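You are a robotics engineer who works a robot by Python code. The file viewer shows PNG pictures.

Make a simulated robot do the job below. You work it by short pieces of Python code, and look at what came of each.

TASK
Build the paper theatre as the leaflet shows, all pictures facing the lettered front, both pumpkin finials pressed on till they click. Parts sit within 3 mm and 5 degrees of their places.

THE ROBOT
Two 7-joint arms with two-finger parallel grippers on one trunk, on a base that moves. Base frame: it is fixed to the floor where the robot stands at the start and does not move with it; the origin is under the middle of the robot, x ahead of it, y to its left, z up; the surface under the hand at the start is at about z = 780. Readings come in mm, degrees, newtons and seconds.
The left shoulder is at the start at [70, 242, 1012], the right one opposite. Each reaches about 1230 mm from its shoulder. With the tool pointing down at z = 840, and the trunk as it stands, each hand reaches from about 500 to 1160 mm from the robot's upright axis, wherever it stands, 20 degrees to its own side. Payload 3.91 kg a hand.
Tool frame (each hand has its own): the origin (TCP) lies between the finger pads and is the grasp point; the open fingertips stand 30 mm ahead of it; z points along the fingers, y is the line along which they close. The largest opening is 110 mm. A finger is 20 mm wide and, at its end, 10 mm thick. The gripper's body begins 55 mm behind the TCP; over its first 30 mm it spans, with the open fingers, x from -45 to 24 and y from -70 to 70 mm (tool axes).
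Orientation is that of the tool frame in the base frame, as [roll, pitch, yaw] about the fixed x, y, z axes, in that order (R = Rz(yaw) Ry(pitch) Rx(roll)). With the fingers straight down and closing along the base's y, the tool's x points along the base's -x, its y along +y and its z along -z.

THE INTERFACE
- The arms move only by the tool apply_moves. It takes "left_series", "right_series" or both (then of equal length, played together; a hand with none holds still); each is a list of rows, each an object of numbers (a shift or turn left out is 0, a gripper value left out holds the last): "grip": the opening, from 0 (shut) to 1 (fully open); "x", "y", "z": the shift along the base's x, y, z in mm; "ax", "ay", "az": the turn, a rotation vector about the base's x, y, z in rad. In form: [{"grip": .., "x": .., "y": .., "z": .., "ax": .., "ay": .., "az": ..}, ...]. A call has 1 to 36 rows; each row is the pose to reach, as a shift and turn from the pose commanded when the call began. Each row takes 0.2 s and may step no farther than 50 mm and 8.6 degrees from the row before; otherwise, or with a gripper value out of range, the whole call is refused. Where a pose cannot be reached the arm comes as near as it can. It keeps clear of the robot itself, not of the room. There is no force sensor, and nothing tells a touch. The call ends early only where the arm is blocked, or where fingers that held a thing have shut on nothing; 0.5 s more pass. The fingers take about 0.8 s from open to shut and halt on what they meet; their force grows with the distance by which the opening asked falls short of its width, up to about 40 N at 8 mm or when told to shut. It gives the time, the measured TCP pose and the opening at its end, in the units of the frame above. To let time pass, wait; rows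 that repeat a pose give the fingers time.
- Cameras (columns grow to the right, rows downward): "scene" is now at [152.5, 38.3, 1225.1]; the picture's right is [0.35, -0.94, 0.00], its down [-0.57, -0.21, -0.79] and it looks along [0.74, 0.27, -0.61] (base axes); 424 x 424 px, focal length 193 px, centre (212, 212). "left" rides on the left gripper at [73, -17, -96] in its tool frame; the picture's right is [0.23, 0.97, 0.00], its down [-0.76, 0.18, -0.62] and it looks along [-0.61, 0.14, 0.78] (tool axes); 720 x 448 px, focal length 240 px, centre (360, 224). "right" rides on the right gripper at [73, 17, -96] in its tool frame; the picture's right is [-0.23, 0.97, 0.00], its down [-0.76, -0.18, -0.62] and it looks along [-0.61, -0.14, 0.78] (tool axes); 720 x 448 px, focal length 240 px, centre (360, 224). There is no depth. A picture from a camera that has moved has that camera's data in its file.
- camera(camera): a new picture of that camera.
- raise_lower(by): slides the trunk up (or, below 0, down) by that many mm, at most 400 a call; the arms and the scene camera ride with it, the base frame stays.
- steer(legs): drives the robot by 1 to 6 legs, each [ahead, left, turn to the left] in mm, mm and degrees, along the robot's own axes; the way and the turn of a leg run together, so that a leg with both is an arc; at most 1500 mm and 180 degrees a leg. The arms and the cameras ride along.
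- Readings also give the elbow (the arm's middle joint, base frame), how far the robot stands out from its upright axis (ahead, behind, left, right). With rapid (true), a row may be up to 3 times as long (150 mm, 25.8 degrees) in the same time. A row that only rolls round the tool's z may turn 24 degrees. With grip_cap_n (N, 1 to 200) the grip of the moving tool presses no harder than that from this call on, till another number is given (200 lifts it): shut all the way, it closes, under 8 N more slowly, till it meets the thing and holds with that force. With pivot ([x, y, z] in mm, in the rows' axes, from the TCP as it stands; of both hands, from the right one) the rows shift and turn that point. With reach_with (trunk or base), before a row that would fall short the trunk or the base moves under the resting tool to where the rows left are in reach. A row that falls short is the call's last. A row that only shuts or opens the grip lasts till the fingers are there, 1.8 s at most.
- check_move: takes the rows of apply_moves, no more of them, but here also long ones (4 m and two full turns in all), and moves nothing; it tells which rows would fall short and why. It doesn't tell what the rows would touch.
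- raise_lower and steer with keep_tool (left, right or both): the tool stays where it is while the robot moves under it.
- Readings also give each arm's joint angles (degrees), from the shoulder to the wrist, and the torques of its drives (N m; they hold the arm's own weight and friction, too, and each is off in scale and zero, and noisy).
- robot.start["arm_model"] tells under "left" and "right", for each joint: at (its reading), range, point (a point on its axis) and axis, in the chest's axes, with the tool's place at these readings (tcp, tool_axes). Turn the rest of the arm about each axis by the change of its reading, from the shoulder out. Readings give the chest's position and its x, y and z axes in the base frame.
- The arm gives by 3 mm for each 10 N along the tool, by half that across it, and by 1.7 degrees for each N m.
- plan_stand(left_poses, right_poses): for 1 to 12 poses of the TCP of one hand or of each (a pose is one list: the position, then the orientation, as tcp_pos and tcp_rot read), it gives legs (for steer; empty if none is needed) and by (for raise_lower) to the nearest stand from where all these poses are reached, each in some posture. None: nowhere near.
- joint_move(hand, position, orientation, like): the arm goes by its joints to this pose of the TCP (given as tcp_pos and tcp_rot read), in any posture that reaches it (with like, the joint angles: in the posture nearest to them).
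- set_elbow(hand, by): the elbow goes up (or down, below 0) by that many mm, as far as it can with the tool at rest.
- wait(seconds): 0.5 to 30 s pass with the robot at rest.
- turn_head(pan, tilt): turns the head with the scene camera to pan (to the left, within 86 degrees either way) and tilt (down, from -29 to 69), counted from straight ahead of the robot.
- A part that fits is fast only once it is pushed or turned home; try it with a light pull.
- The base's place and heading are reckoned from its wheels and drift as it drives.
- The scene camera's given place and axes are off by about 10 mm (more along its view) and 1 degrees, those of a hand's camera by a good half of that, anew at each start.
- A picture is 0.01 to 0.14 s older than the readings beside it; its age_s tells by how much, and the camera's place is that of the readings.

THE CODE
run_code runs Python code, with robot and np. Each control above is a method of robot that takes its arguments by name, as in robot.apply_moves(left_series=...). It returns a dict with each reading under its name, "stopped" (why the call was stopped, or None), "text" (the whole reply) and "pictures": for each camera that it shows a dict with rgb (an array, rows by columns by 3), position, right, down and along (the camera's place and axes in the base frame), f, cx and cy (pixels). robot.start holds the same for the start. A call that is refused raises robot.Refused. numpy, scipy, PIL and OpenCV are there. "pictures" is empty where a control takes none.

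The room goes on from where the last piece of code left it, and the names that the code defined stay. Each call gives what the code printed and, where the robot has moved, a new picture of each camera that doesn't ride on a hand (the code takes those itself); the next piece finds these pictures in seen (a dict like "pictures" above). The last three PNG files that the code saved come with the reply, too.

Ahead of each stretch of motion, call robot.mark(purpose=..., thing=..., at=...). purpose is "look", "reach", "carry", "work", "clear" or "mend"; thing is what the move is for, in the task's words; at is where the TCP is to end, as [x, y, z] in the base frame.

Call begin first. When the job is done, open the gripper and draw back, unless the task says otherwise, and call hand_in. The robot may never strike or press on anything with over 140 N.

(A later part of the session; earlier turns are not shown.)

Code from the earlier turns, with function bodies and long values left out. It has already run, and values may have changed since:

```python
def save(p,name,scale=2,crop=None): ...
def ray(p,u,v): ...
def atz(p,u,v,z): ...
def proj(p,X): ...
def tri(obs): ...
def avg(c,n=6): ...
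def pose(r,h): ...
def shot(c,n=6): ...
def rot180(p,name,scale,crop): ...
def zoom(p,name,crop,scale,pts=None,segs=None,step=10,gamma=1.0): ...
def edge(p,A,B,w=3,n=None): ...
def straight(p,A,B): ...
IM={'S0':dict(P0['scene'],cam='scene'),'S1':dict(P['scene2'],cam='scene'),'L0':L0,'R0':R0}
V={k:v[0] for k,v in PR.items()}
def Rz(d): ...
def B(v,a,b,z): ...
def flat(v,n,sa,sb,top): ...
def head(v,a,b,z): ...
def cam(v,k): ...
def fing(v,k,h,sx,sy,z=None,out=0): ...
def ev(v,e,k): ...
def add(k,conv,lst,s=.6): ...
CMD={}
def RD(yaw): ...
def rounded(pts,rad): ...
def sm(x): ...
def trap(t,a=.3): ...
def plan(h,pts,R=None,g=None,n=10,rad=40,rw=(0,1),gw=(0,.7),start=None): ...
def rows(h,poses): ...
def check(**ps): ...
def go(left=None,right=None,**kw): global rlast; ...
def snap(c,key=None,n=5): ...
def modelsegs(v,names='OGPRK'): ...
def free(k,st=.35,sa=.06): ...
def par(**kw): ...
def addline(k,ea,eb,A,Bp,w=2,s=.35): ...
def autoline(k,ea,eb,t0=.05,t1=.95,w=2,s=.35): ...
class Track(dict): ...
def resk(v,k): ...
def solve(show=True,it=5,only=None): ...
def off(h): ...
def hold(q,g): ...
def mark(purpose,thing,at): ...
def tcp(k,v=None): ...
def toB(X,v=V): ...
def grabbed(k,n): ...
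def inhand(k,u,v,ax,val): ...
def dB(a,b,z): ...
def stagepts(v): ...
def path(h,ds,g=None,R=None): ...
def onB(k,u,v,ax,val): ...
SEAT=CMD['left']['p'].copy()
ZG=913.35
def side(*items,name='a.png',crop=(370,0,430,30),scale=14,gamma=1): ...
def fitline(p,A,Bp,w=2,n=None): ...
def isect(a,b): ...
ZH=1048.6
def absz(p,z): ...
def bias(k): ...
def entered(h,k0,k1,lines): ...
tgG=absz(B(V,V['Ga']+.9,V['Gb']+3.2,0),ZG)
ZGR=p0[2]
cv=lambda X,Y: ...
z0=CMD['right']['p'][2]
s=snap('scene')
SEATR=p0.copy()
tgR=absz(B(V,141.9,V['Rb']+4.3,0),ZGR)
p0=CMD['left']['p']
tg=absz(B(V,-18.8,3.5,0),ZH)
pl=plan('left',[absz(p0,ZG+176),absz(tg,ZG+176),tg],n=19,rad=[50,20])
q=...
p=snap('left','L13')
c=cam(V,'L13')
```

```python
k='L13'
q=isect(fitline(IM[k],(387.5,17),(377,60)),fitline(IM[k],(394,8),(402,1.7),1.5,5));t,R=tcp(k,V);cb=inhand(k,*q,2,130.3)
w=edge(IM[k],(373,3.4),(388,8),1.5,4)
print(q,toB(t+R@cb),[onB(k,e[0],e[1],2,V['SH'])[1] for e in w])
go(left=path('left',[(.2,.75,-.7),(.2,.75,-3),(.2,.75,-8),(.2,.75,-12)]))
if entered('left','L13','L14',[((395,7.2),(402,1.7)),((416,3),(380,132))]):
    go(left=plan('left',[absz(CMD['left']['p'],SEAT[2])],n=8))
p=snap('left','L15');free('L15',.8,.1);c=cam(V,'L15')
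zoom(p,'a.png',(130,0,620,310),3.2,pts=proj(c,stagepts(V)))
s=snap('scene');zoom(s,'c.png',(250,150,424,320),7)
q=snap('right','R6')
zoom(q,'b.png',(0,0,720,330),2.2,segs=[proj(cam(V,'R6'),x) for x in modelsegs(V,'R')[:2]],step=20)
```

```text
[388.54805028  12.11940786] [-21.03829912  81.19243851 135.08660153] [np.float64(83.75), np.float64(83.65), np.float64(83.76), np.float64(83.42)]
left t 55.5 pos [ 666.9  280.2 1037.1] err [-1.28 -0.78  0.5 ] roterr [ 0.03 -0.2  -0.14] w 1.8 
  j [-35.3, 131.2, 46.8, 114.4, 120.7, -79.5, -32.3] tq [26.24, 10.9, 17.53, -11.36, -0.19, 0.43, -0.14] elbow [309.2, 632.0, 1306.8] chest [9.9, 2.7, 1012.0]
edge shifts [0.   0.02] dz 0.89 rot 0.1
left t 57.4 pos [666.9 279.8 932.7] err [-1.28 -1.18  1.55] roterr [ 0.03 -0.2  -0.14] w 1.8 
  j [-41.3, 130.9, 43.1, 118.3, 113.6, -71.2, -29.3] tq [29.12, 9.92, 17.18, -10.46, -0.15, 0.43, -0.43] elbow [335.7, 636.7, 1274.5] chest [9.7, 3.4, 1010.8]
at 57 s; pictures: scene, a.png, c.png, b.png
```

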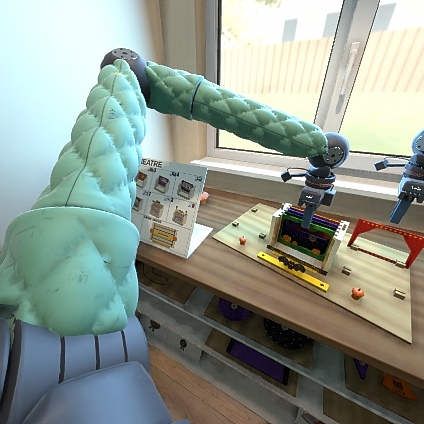

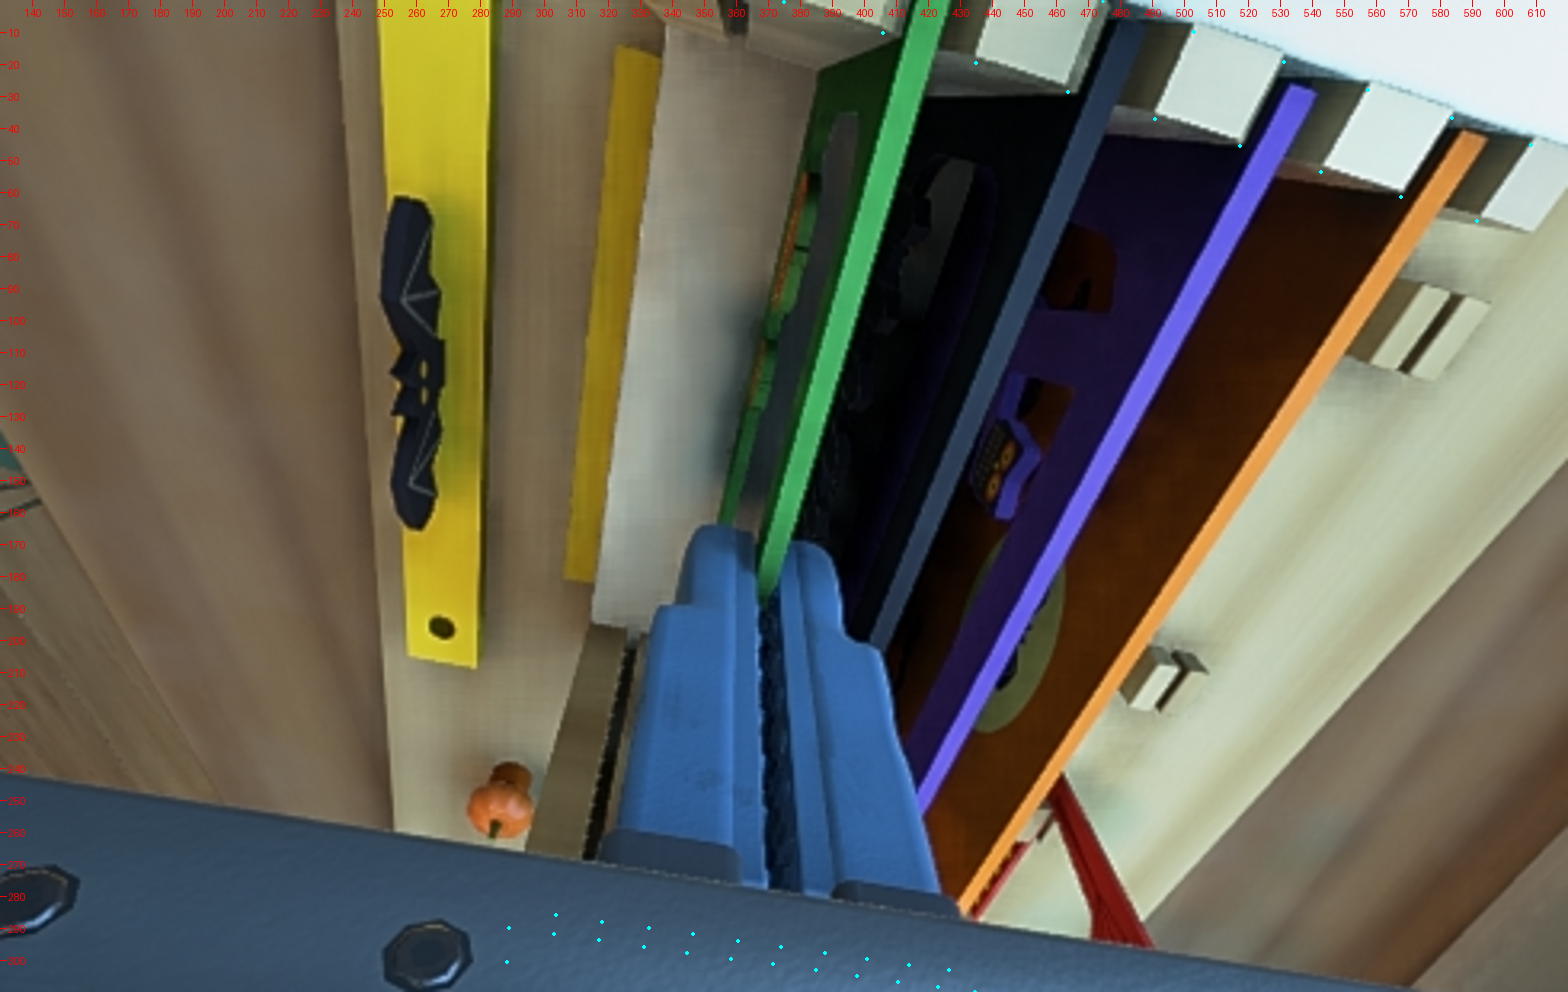

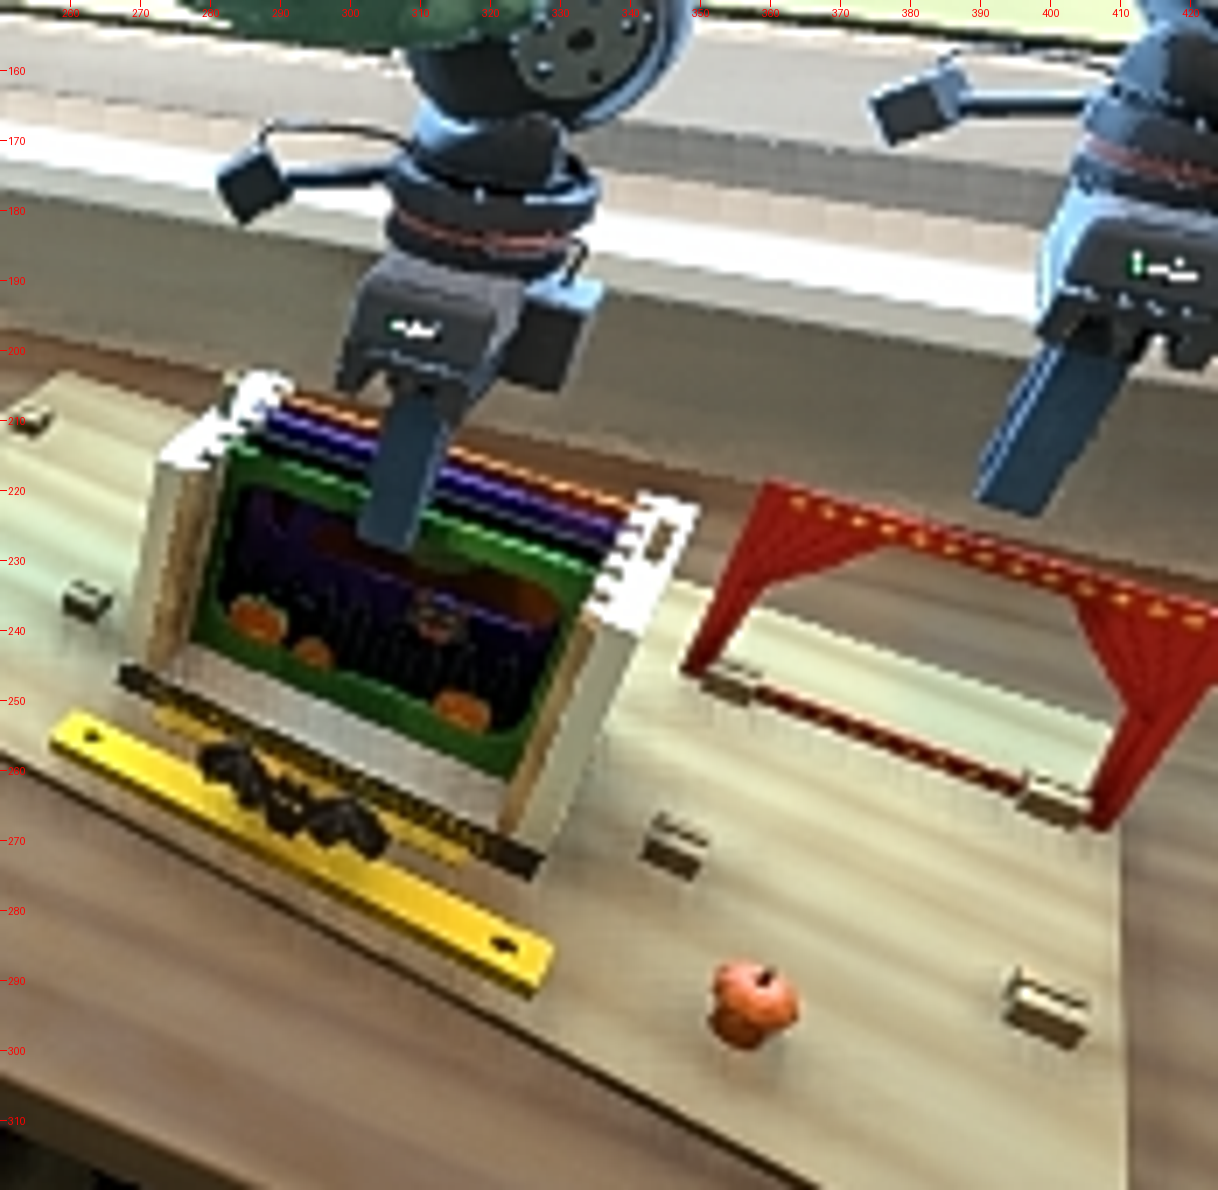

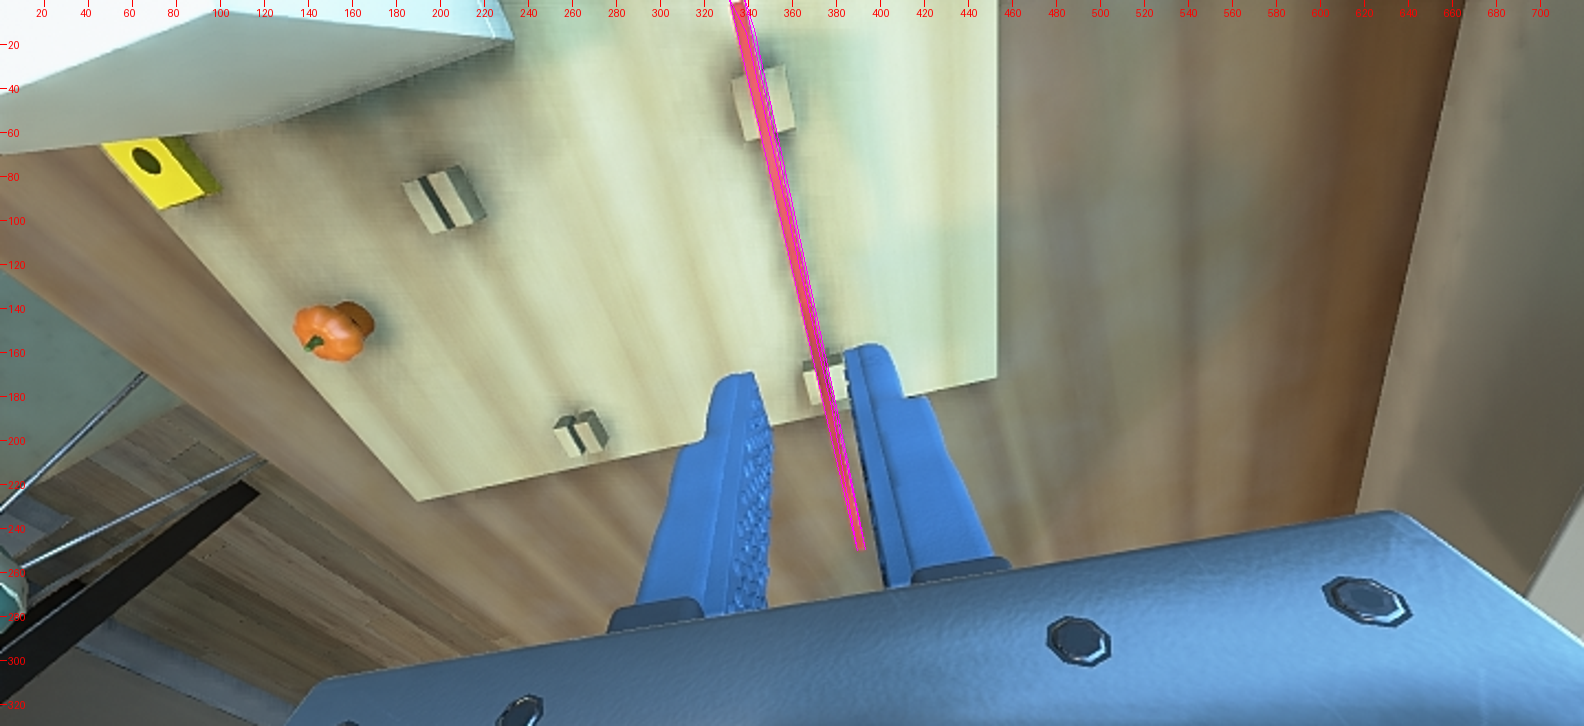

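```python
for u,v in((117.5,241),(600,314),(4,337),(674,404)):
    print(inhand('L0',u,v,0,24).round(1),inhand('L0',u,v,2,-55).round(1))
t,R=pose(robot.start,'right');c=cam(V,'S0')
for X,Y in((955,268),(1128,275),(975,200),(1152,200),(935,260),(1148,268)):
    o,d=ray(c,X/3,Y/3);o=R.T@(o-t);d=R.T@d;print((o+d*(20-o[0])/d[0]).round(1))
t,R=pose(IM['S2']['r'],'left');c=cam(V,'S2')
for u,v in((228,153),(231.5,158),(233.5,146.5),(271.5,166)):
    o,d=ray(c,u,v);o=R.T@(o-t);d=R.T@d;print('cam body',(o+d*(-17-o[1])/d[1]).round(1))
print('leaflet',toB([523,563,1041]),toB(atz(cam(V,'S0'),272/3,762/3,781)),toB(atz(cam(V,'S0'),351/3,640/3,783)))
print('lip',onB('L15',130+615/3.2,45/3.2,2,2))
tgH=B(V,V['Ha']+1.1,V['Hb']+24+1.3,29.2)
p0=CMD['left']['p']
plH=plan('left',[p0+dB(-2,0,34),absz(tgH,p0[2]+32),tgH+[0,0,14]],g=.34,n=14,rad=[15,40],gw=(.35,.7))
for q in plH: print((toB(q['p'])-[0,0,27]).round(),round(q['g']*110),end=' ')
check(left=plH+[dict(plH[-1],p=x) for x in(tgH,tgH+[0,0,170],B(V,0,230,200))])
```

```text
[ 24.  -54.2 -54.5] [ 24.6 -53.6 -55. ]
[ 24.   52.6 -54.2] [ 24.9  50.9 -55. ]
[ 24.  -54.3 -72.4] [-23.  -98.3 -55. ]
[ 24.   51.9 -72.6] [-24.4 136.9 -55. ]
[ 20.   56.3 -57.5]
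[ 20.  -57.5 -57.7]
[ 20.   56.1 -99.5]
[  20.   -52.1 -100.7]
[ 20.   72.  -62.1]
[ 20.  -67.5 -62.4]
cam body [ 102.4  -17.  -109.6]
cam body [ 86.9 -17.  -95.4]
cam body [  81.5  -17.  -133.8]
cam body [-57.9 -17.  -97. ]
leaflet [-121.44241135  304.3069881   255.48386809] [-267.46663583  272.08733023   -4.51613191] [-84.26933608 310.18191936  -2.51613191]
lip [-67.81  70.24   2.  ]
[-19.   4. 121.] 0 [-19.   4. 130.] 0 [-21.   4. 144.] 0 [-37.   7. 152.] 0 [-60.  11. 152.] 1 [-83.  15. 148.] 8 [-100.   18.  132.] 16 [-104.   19.  109.] 24 [-104.   19.   85.] 31 [-104.   19.   61.] 37 [-104.   19.   42.] 37 [-104.   19.   28.] 37 [-104.   19.   19.] 37 [-104.   19.   16.] 37 every row is in reach
at 57 s; pictures: scene
```

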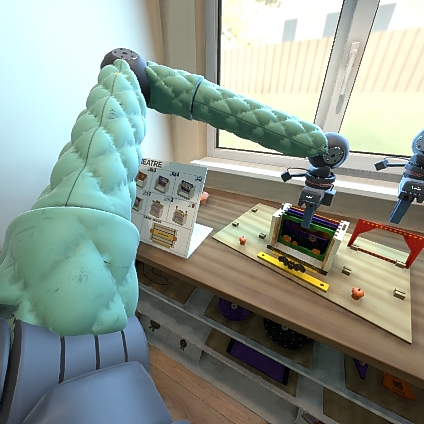

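```python
p0=CMD['left']['p'];park=B(V,-20,240,200)
mark('clear','green pumpkin flat',park)
go(left=hold([CMD['left']],12.6/110))
pl=plan('left',[p0+dB(-2,0,56),park],g=.38,n=11,rad=[32],gw=(.5,.9))
for q in pl: print((toB(q['p'])-[0,0,27]).round(),round(q['g']*110),end=' ')
go(left=pl)
mark('reach','red curtain flat',tgR)
pl=plan('right',[tgR],g=.18,n=5,gw=(0,1))
go(right=pl+hold(pl,0))
p=snap('right','R7');free('R7',1.2,.15);c=cam(V,'R7')
zoom(p,'a.png',(0,0,720,330),2.2,segs=[proj(c,q) for q in modelsegs(V,'R')[:2]],step=20)
side(IM['R2'],IM['R7'],crop=(305,0,365,35),gamma=.7,name='c.png')
```

```text
left t 58.4 pos [666.5 279.3 932.3] err [-1.68 -1.68  1.15] roterr [-0.08 -0.11 -0.14] w 13.0 
  j [-41.2, 130.8, 43.0, 118.3, 113.6, -71.2, -29.3] tq [27.05, 10.46, 17.97, -9.34, -0.04, 0.6, -0.18] elbow [335.9, 633.2, 1274.7] chest [9.6, 3.4, 1010.8]
[-19.   4. 124.] 13 [-19.   4. 141.] 13 [-20.  12. 166.] 13 [-20.  46. 174.] 13 [-20.  82. 174.] 13 [-20. 118. 174.] 16 [-20. 155. 174.] 23 [-20. 190. 173.] 29 [-20. 218. 173.] 36 [-20. 234. 173.] 42 [-20. 240. 173.] 42 left t 61.1 pos [630.6 511.5 987.2] err [-2.08 -2.55  1.68] roterr [-0.07 -0.21 -0.04] w 41.8 
  j [-27.6, 107.8, 37.1, 113.4, 107.2, -90.7, -48.5] tq [19.1, 20.35, 19.84, -6.95, -0.08, 0.43, -0.26] elbow [180.0, 751.8, 1163.4] chest [9.5, 3.7, 1012.4]
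right t 63.3 pos [853.8 110.7 917.6] err [-1.48 -0.13  0.94] roterr [-0.21  0.07  0.16] w 1.5 
  j [102.2, 12.9, -96.9, 78.0, -77.9, 88.3, -33.8] tq [53.36, 1.75, 18.01, -3.47, 0.11, -0.06, 0.04] elbow [592.5, -328.1, 1124.0] chest [9.4, 3.7, 1012.4]
at 63 s; pictures: scene, a.png, t.png, c.png
```

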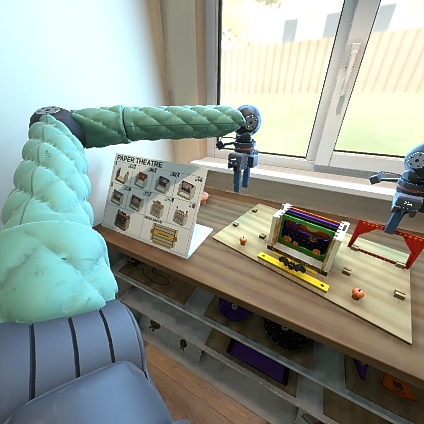

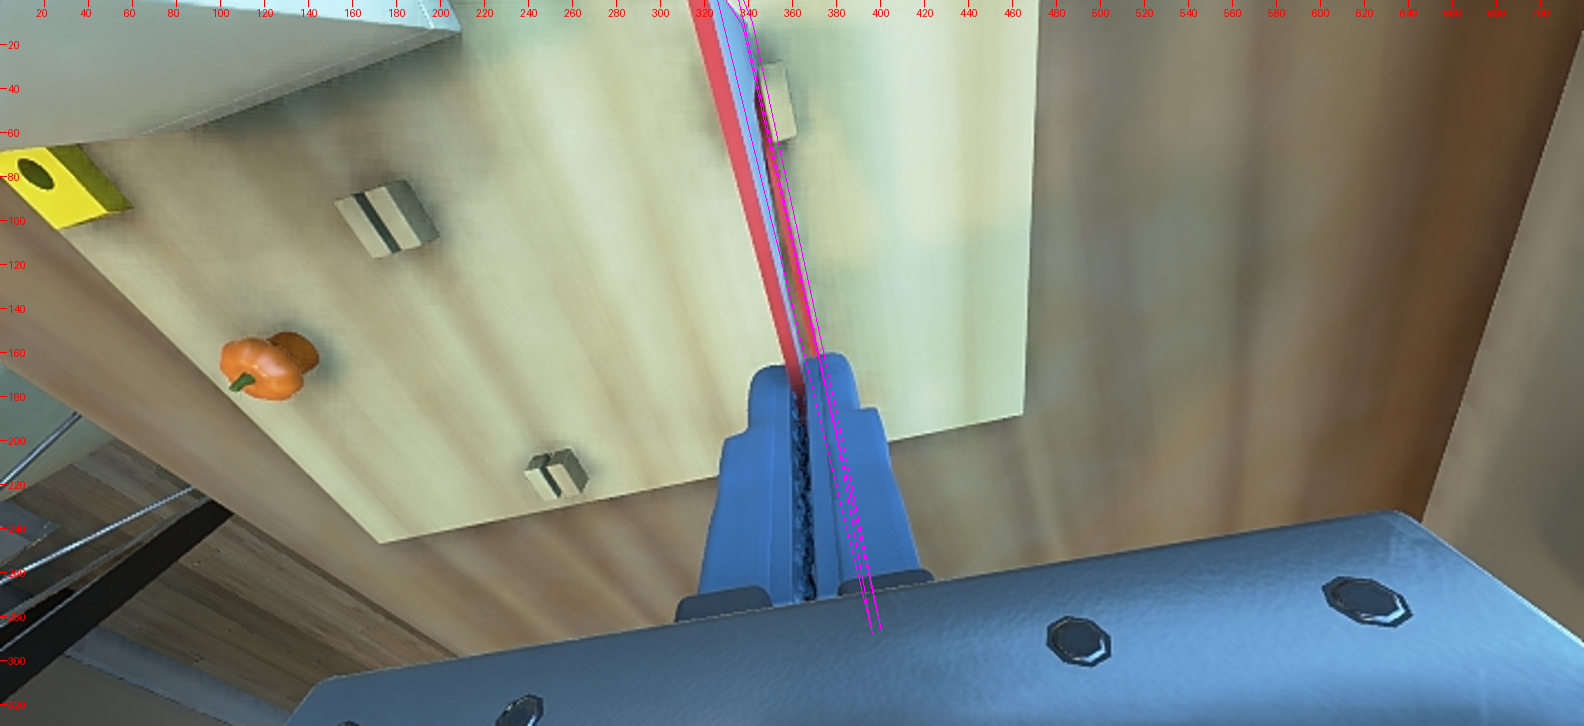

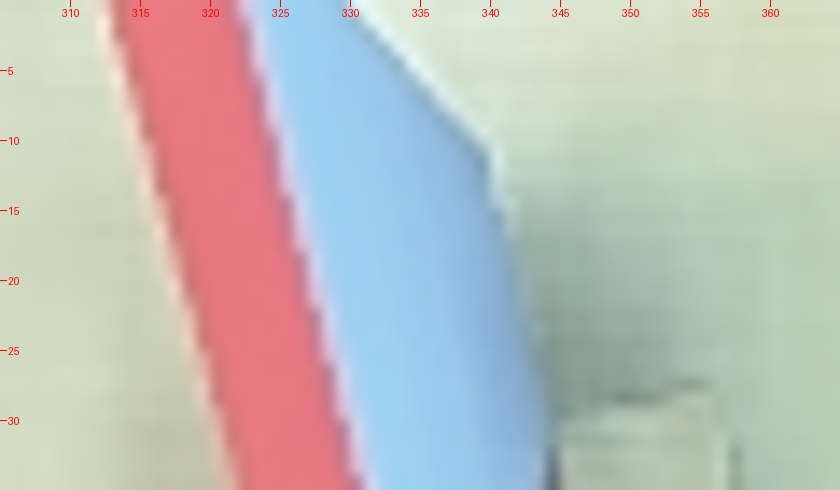

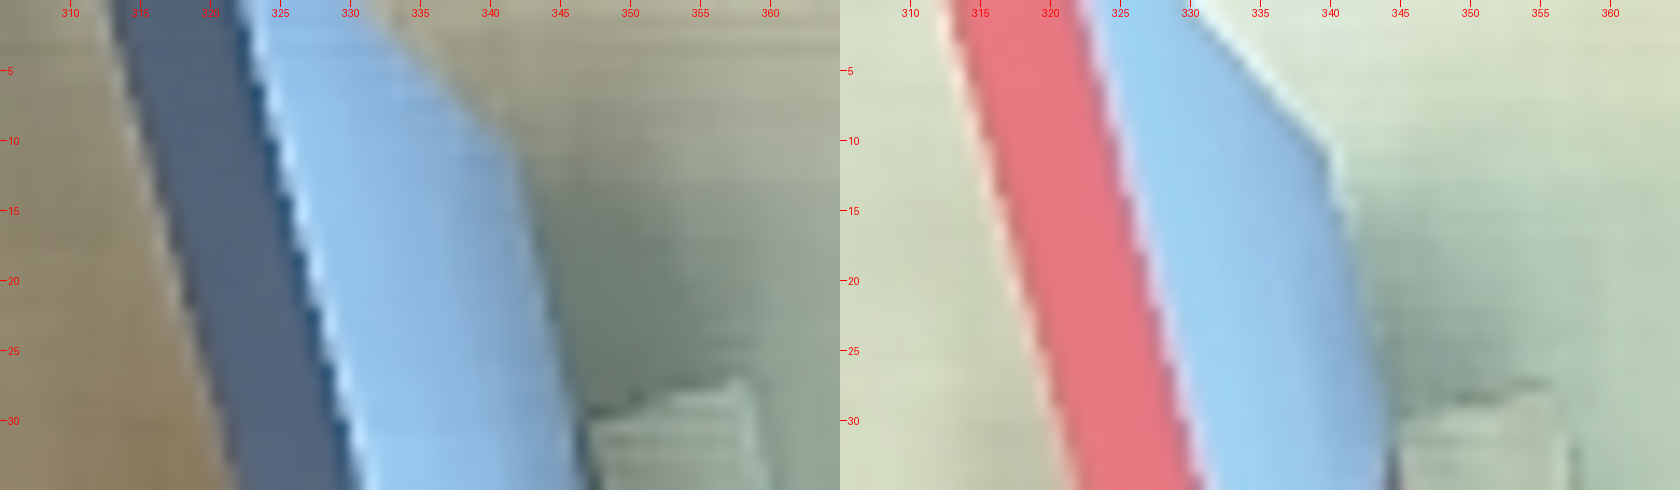

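```python
p0=CMD['right']['p'];tg=absz(B(V,-38.3,3.2,0),ZGR+135.6)
pl=plan('right',[absz(p0,ZGR+176),absz(tg,ZGR+176),tg],n=19,rad=[50,20])
for q in pl: print((toB(q['p'])-[0,0,131]).round(),end=' ')
mark('carry','red curtain flat',absz(tg,SEATR[2]))
go(right=pl)
p=snap('right','R8');free('R8',1.2,.15);c=cam(V,'R8')
zoom(p,'a.png',(230,0,500,260),5.5,pts=proj(c,stagepts(V)))
zoom(p,'b.png',(295,0,385,40),17,pts=proj(c,stagepts(V)),step=5)
```

```text
[ 142. -191.    3.] [ 142. -191.   12.] [ 142. -191.   27.] [ 142. -191.   48.] [ 142. -191.   75.] [ 142. -191.  108.] [ 141. -190.  142.] [ 128. -176.  169.] [ 106. -152.  176.] [  82. -127.  176.] [  59. -102.  176.] [ 36. -77. 176.] [ 13. -52. 176.] [-10. -28. 176.] [-28.  -8. 176.] [-38.   3. 163.] [-38.   3. 148.] [-38.   3. 139.] [-38.   3. 136.] right t 67.4 pos [ 648.7  277.2 1052.7] err [-0.14  0.11  0.44] roterr [-0.33  0.16  0.16] w 1.6 
  j [112.5, 1.9, -89.6, 87.7, -68.0, 92.0, -11.9] tq [48.24, 6.24, 17.57, -6.83, 0.18, -0.17, -0.01] elbow [573.5, -223.1, 1219.7] chest [9.4, 5.8, 1010.2]
at 67 s; pictures: scene, a.png, b.png
```

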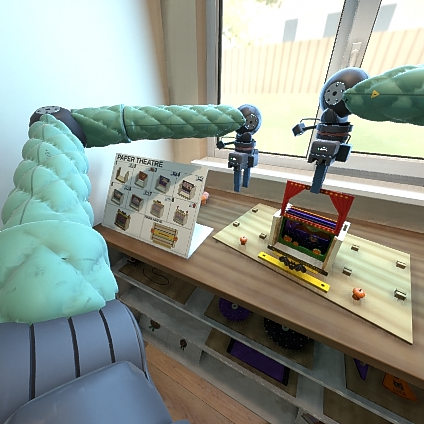

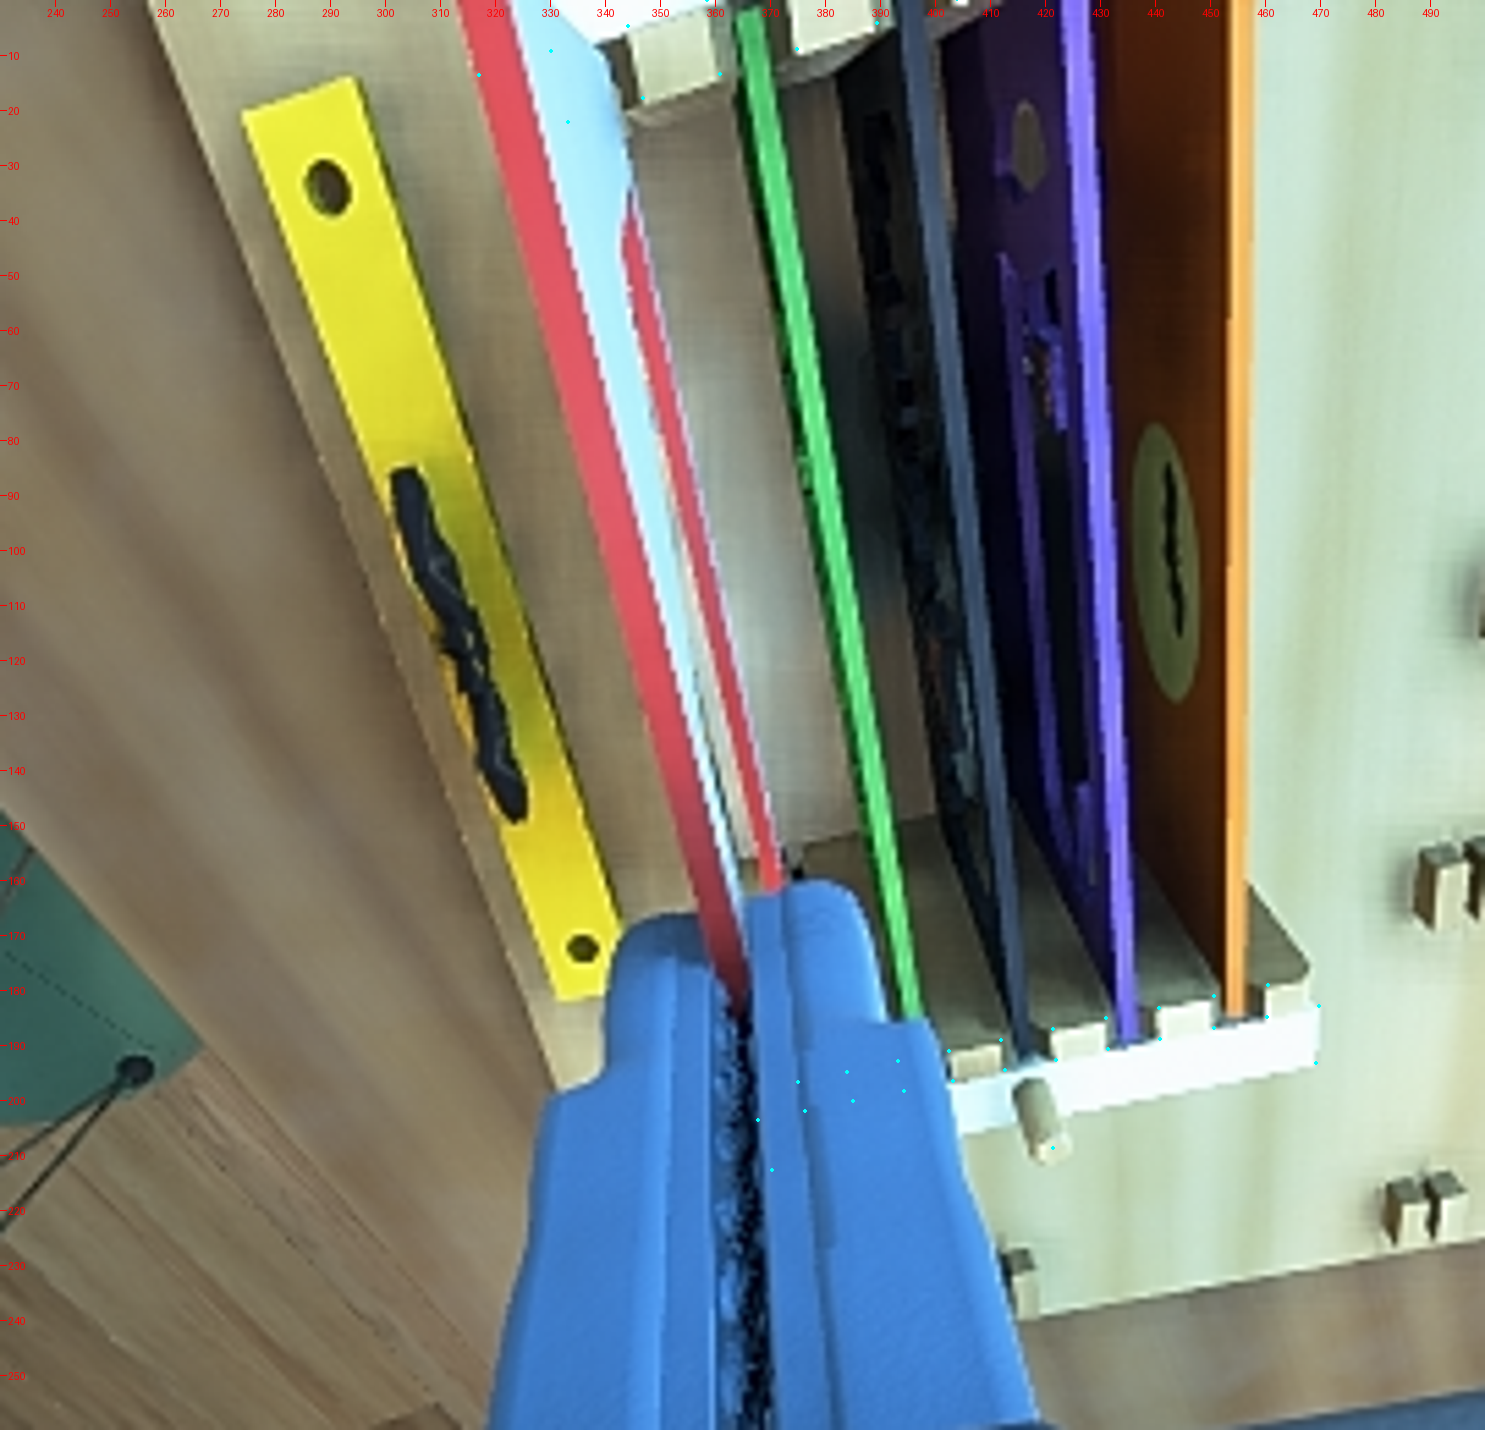

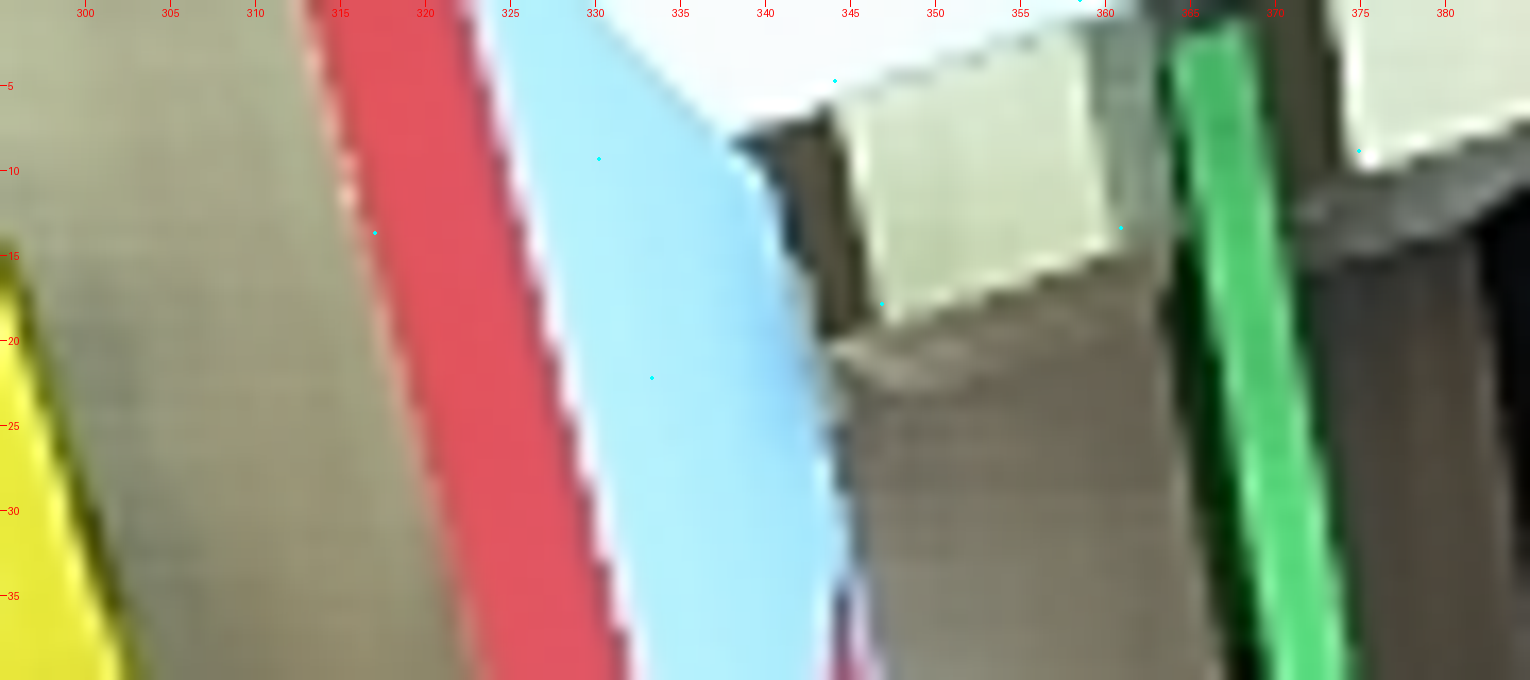

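```python
cv=lambda X,Y:(230+X/5.5,Y/5.5)
add('R8',cv,[("B(SD,-SW,SH)",1317,1066),("B(SD,-WI,SH)",1319,1006),("H(0,PB,HT)",328,187),("H(0,-PB,HT)",583,948),("H(-HW,HL,HT)",241,113),("H(-HW,-HL,HT)",558,1002),("B(0,-PB,PH)",1048,1149)],.45)
add('R8',lambda X,Y:(295+X/17,Y/17),[("B(-2*pit+FUN,RI,SH)",880,326),("B(-pit-FUN,RI,SH)",1120,249),("B(-pit+FUN,RI,SH)",1356,174),("B(-2*pit+FUN,WI,SH)",832,101)],.4)
autoline('R8',"B(ba0,60,0)","B(ba0,-120,0)",.05,.9,3)
solve(only=['R8','right','X','Y','Z','yaw','W','H','P'])
k='R8';t,R=tcp(k,V);bias(k)
q=isect(fitline(IM[k],(341,14),(344.5,30),1.5),fitline(IM[k],(331,1.5),(336.5,7),1.5,5));cb=inhand(k,*q,2,130.7);cB=toB(t+R@cb);print(q,cb,cB,toB(t+R@(cb-[162.3,0,-.7])))
wl=onB(k,341,7,2,V['SH']);print('wall',wl)
da=float(np.clip(-40.18-(cB[0]-1.5),-1,1));db=float(np.clip(wl[1]-1.05-cB[1],-1.2,1.2));print(da,db)
z0=CMD['right']['p'][2]
go(right=path('right',[(da,db,-.7),(da,db,-3),(da,db,-8),(da,db,-12)]))
if entered('right','R8','R9',[((331,1.5),(335,5.5)),((323,3),(361,160))]):
    go(right=plan('right',[absz(CMD['right']['p'],SEATR[2])],n=8))
p=snap('right','R10');free('R10',1.2,.15);c=cam(V,'R10')
zoom(p,'a.png',(130,0,620,310),3.2,pts=proj(c,stagepts(V)))
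s=snap('scene');zoom(s,'c.png',(250,150,424,320),7)
```

```text
right_tx=-4.09±0.6 right_rx=-0.21±0.1 right_ty=4.32±0.9 right_ry=0.15±0.1 right_tz=11.66±1.1 right_rz=0.49±0.1 right_f=0.32±0.2 X=687.20±0.3 Y=279.48±0.3 Z=785.48±1.2 yaw=8.32±0.1 Ha=-105.10±0.2 Hb=-6.38±0.2 Hy=-0.01±0.1 HL=103.15±0.2 HW=11.97±0.1 HT=9.44±0.4 PB=88.24±0.1 PH=152.63±0.5 Pa=150.94±0.4 Pb=-0.24±0.3 Py=0.09±0.2 Pl=-0.11±0.2 WI=82.08±0.2 R8_dx=0.13±0.7 R8_ax=0.05±0.1 R8_dy=0.31±0.7 R8_ay=-0.00±0.1 R8_dz=0.23±0.7 R8_az=-0.02±0.1
  out S0 F('O',-1,-1,0) [1.4 0.5]
rms 0.501636500302547
R8 vis-cmd [-1.4  0.8  0. ] [-0.29  0.19  0.02]
[340.77367023  11.11354112] [ 76.60007483   1.82145053 130.7       ] [-38.0226105   79.94501256 135.6963299 ] [-38.73729341 -82.34864509 135.82997941]
wall [-37.37  82.09 133.2 ]
-0.6573895025969563 1.0949874424047863
right t 68.8 pos [ 646.2  278.4 1040.9] err [-1.83  0.32  0.64] roterr [-0.33  0.16  0.16] w 1.6 
  j [111.9, 1.8, -90.0, 88.1, -68.6, 91.3, -11.5] tq [46.52, 5.09, 16.4, -6.84, 0.4, -0.22, 0.14] elbow [573.4, -222.9, 1214.9] chest [9.4, 5.7, 1010.2]
edge shifts [0.01 0.02] dz 1.03 rot 0.08
right t 70.7 pos [646.6 278.  935.1] err [-1.43 -0.08  0.64] roterr [-0.31  0.06  0.16] w 1.9 
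  j [106.7, 2.0, -95.0, 92.1, -73.9, 85.2, -9.5] tq [47.91, 4.51, 18.93, -4.34, 0.29, -0.09, -0.14] elbow [591.0, -224.2, 1163.2] chest [7.7, 5.3, 1011.1]
at 71 s; pictures: scene, a.png, c.png
```

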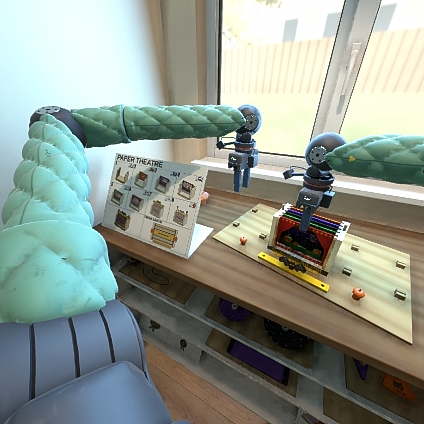

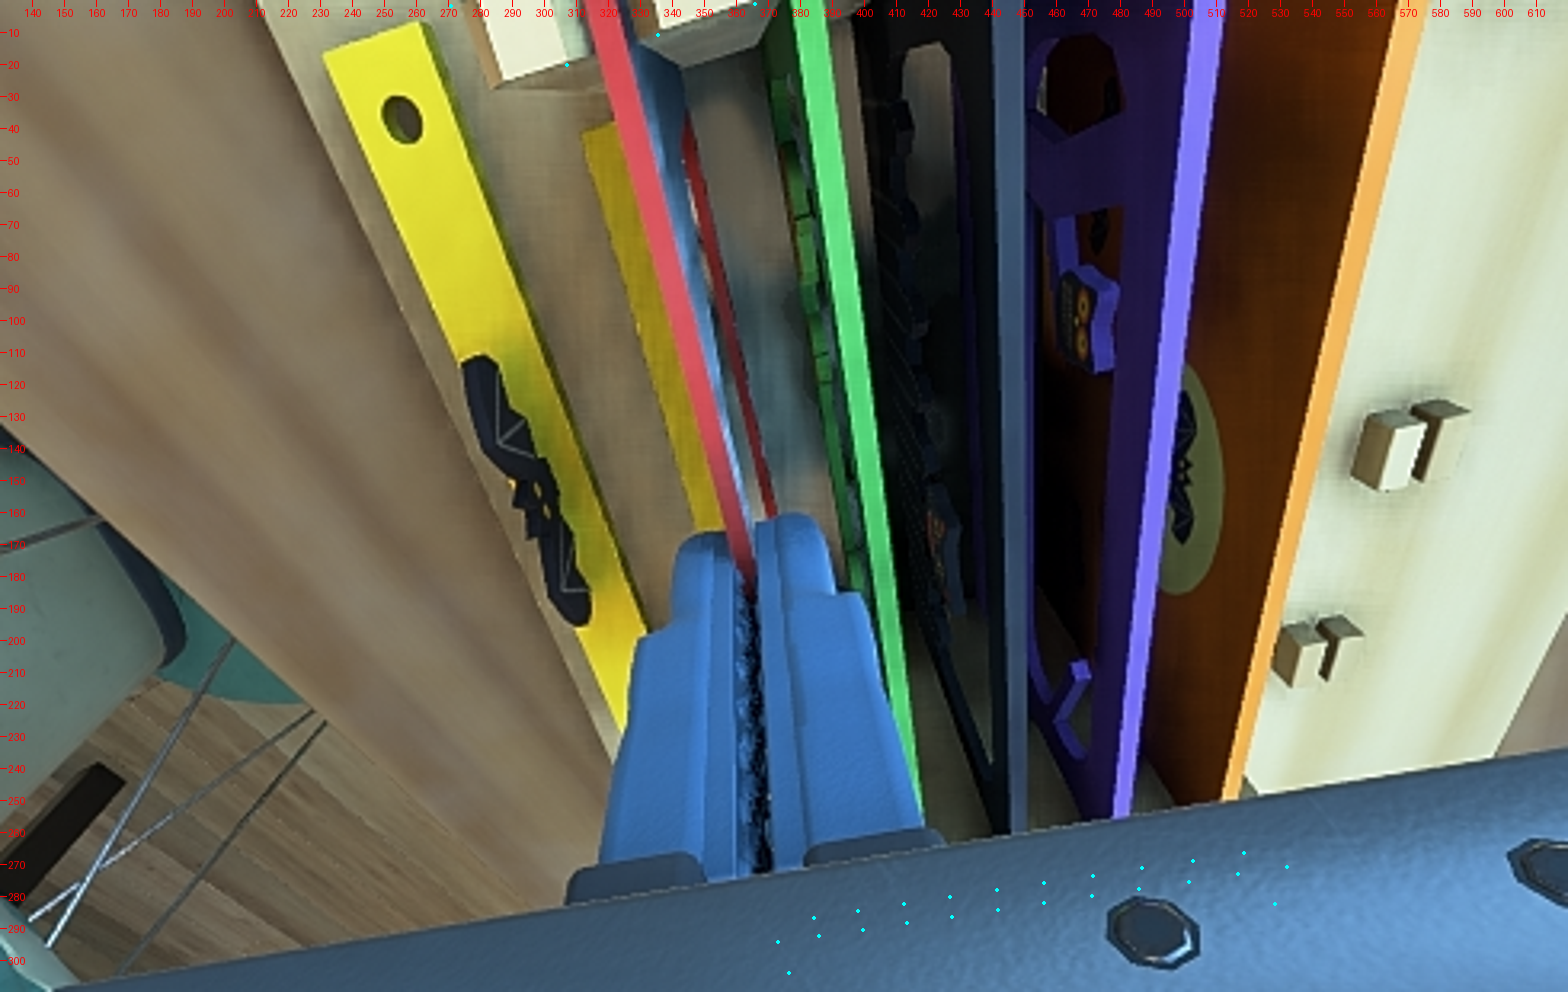

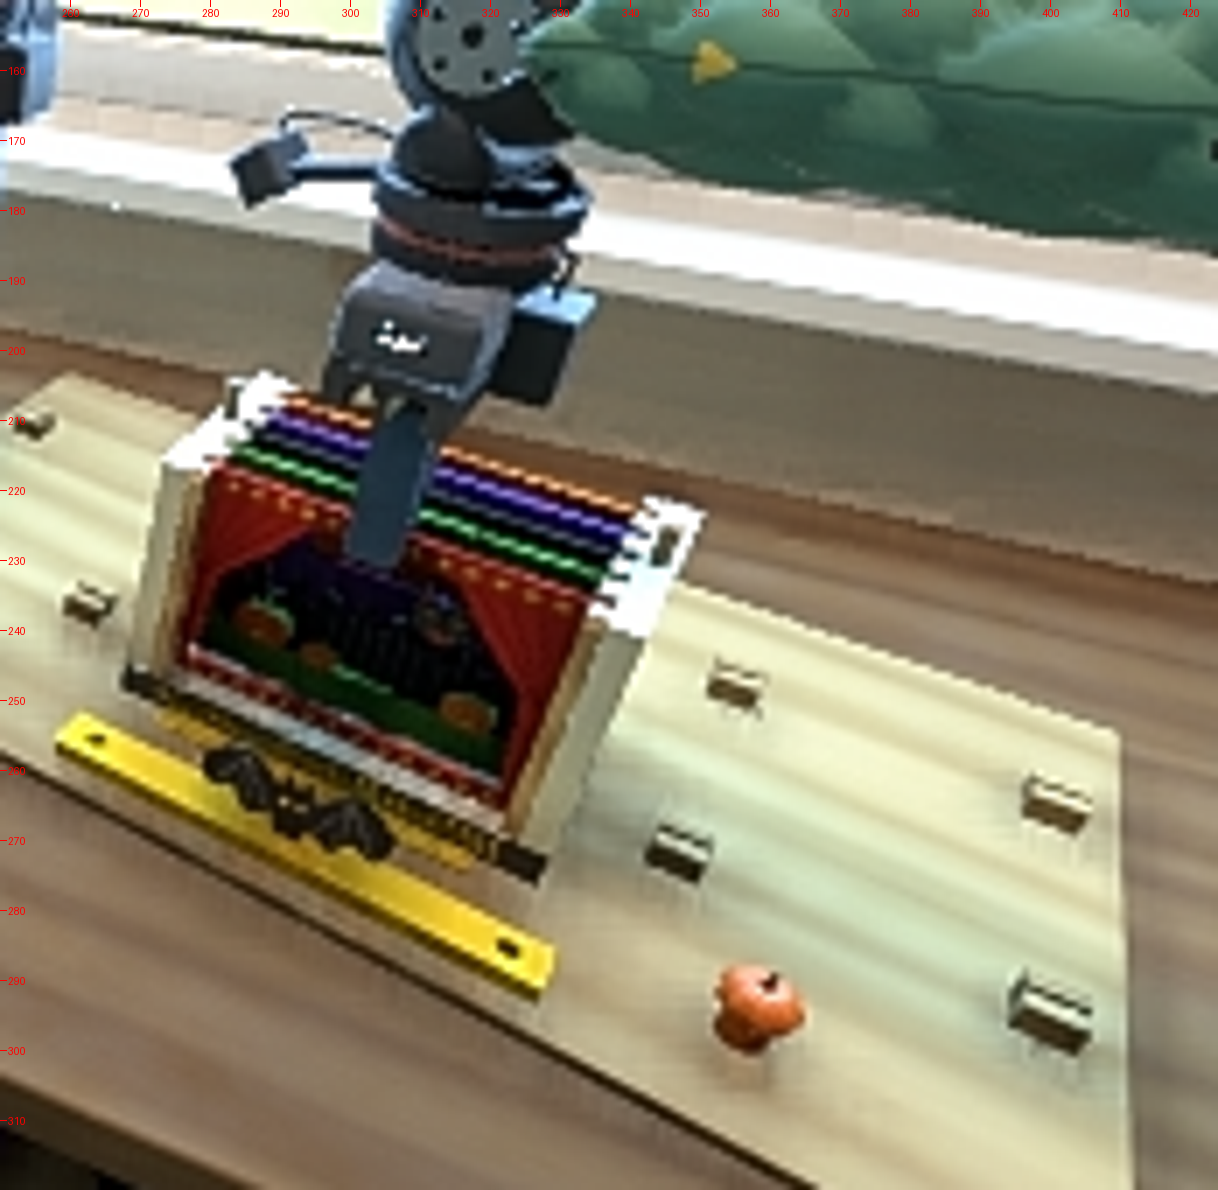

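```python
p0=CMD['right']['p'];tgH=B(V,V['Ha']+1.4,V['Hb']+23,31.8)
mark('clear','red curtain flat',p0+[0,0,30])
go(right=hold([CMD['right']],12.6/110))
mark('reach','yellow bat header',tgH)
pl=plan('right',[p0+dB(-2,0,32),absz(tgH+dB(-5,0,0),p0[2]+30),tgH+dB(-1,0,16)],g=.35,n=13,rad=[14,30],gw=(.35,.7))
for q in pl: print((toB(q['p'])-[0,0,30]).round(),round(q['g']*110),end=' ')
go(right=pl)
p=snap('right','R11');free('R11',1.2,.15);c=cam(V,'R11')
zoom(p,'a.png',(0,0,720,330),2.2,segs=[proj(c,q) for q in modelsegs(V,'')[-1:]],step=20)
s=snap('scene');zoom(s,'c.png',(230,150,404,320),7)
```

```text
right t 71.7 pos [646.5 277.8 934.7] err [-1.53 -0.28  0.24] roterr [ 0.03 -0.2   0.06] w 12.9 
  j [106.6, 2.1, -95.0, 92.3, -74.2, 84.9, -9.3] tq [49.84, 4.72, 18.43, -5.81, 0.29, -0.52, -0.1] elbow [589.1, -226.5, 1163.7] chest [7.7, 5.3, 1011.1]
[-39.   4. 122.] 13 [-40.   4. 131.] 13 [-43.   5. 146.] 13 [-62.   8. 150.] 13 [-86.  12. 149.] 15 [-104.   16.  137.] 21 [-108.   17.  114.] 27 [-107.   17.   90.] 32 [-106.   17.   66.] 38 [-106.   17.   45.] 38 [-105.   17.   30.] 38 [-105.   17.   21.] 38 [-105.   17.   18.] 38 right t 74.7 pos [579.9 280.4 833.8] err [-1.3  -0.37  0.52] roterr [-0.    0.   -0.04] w 37.9 
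  j [102.7, 1.0, -99.9, 100.7, -79.5, 78.2, -0.6] tq [47.09, 2.71, 17.37, -2.97, 0.07, -0.48, 0.06] elbow [598.4, -213.7, 1127.5] chest [7.6, 5.4, 1010.8]
at 75 s; pictures: scene, a.png, c.png
```

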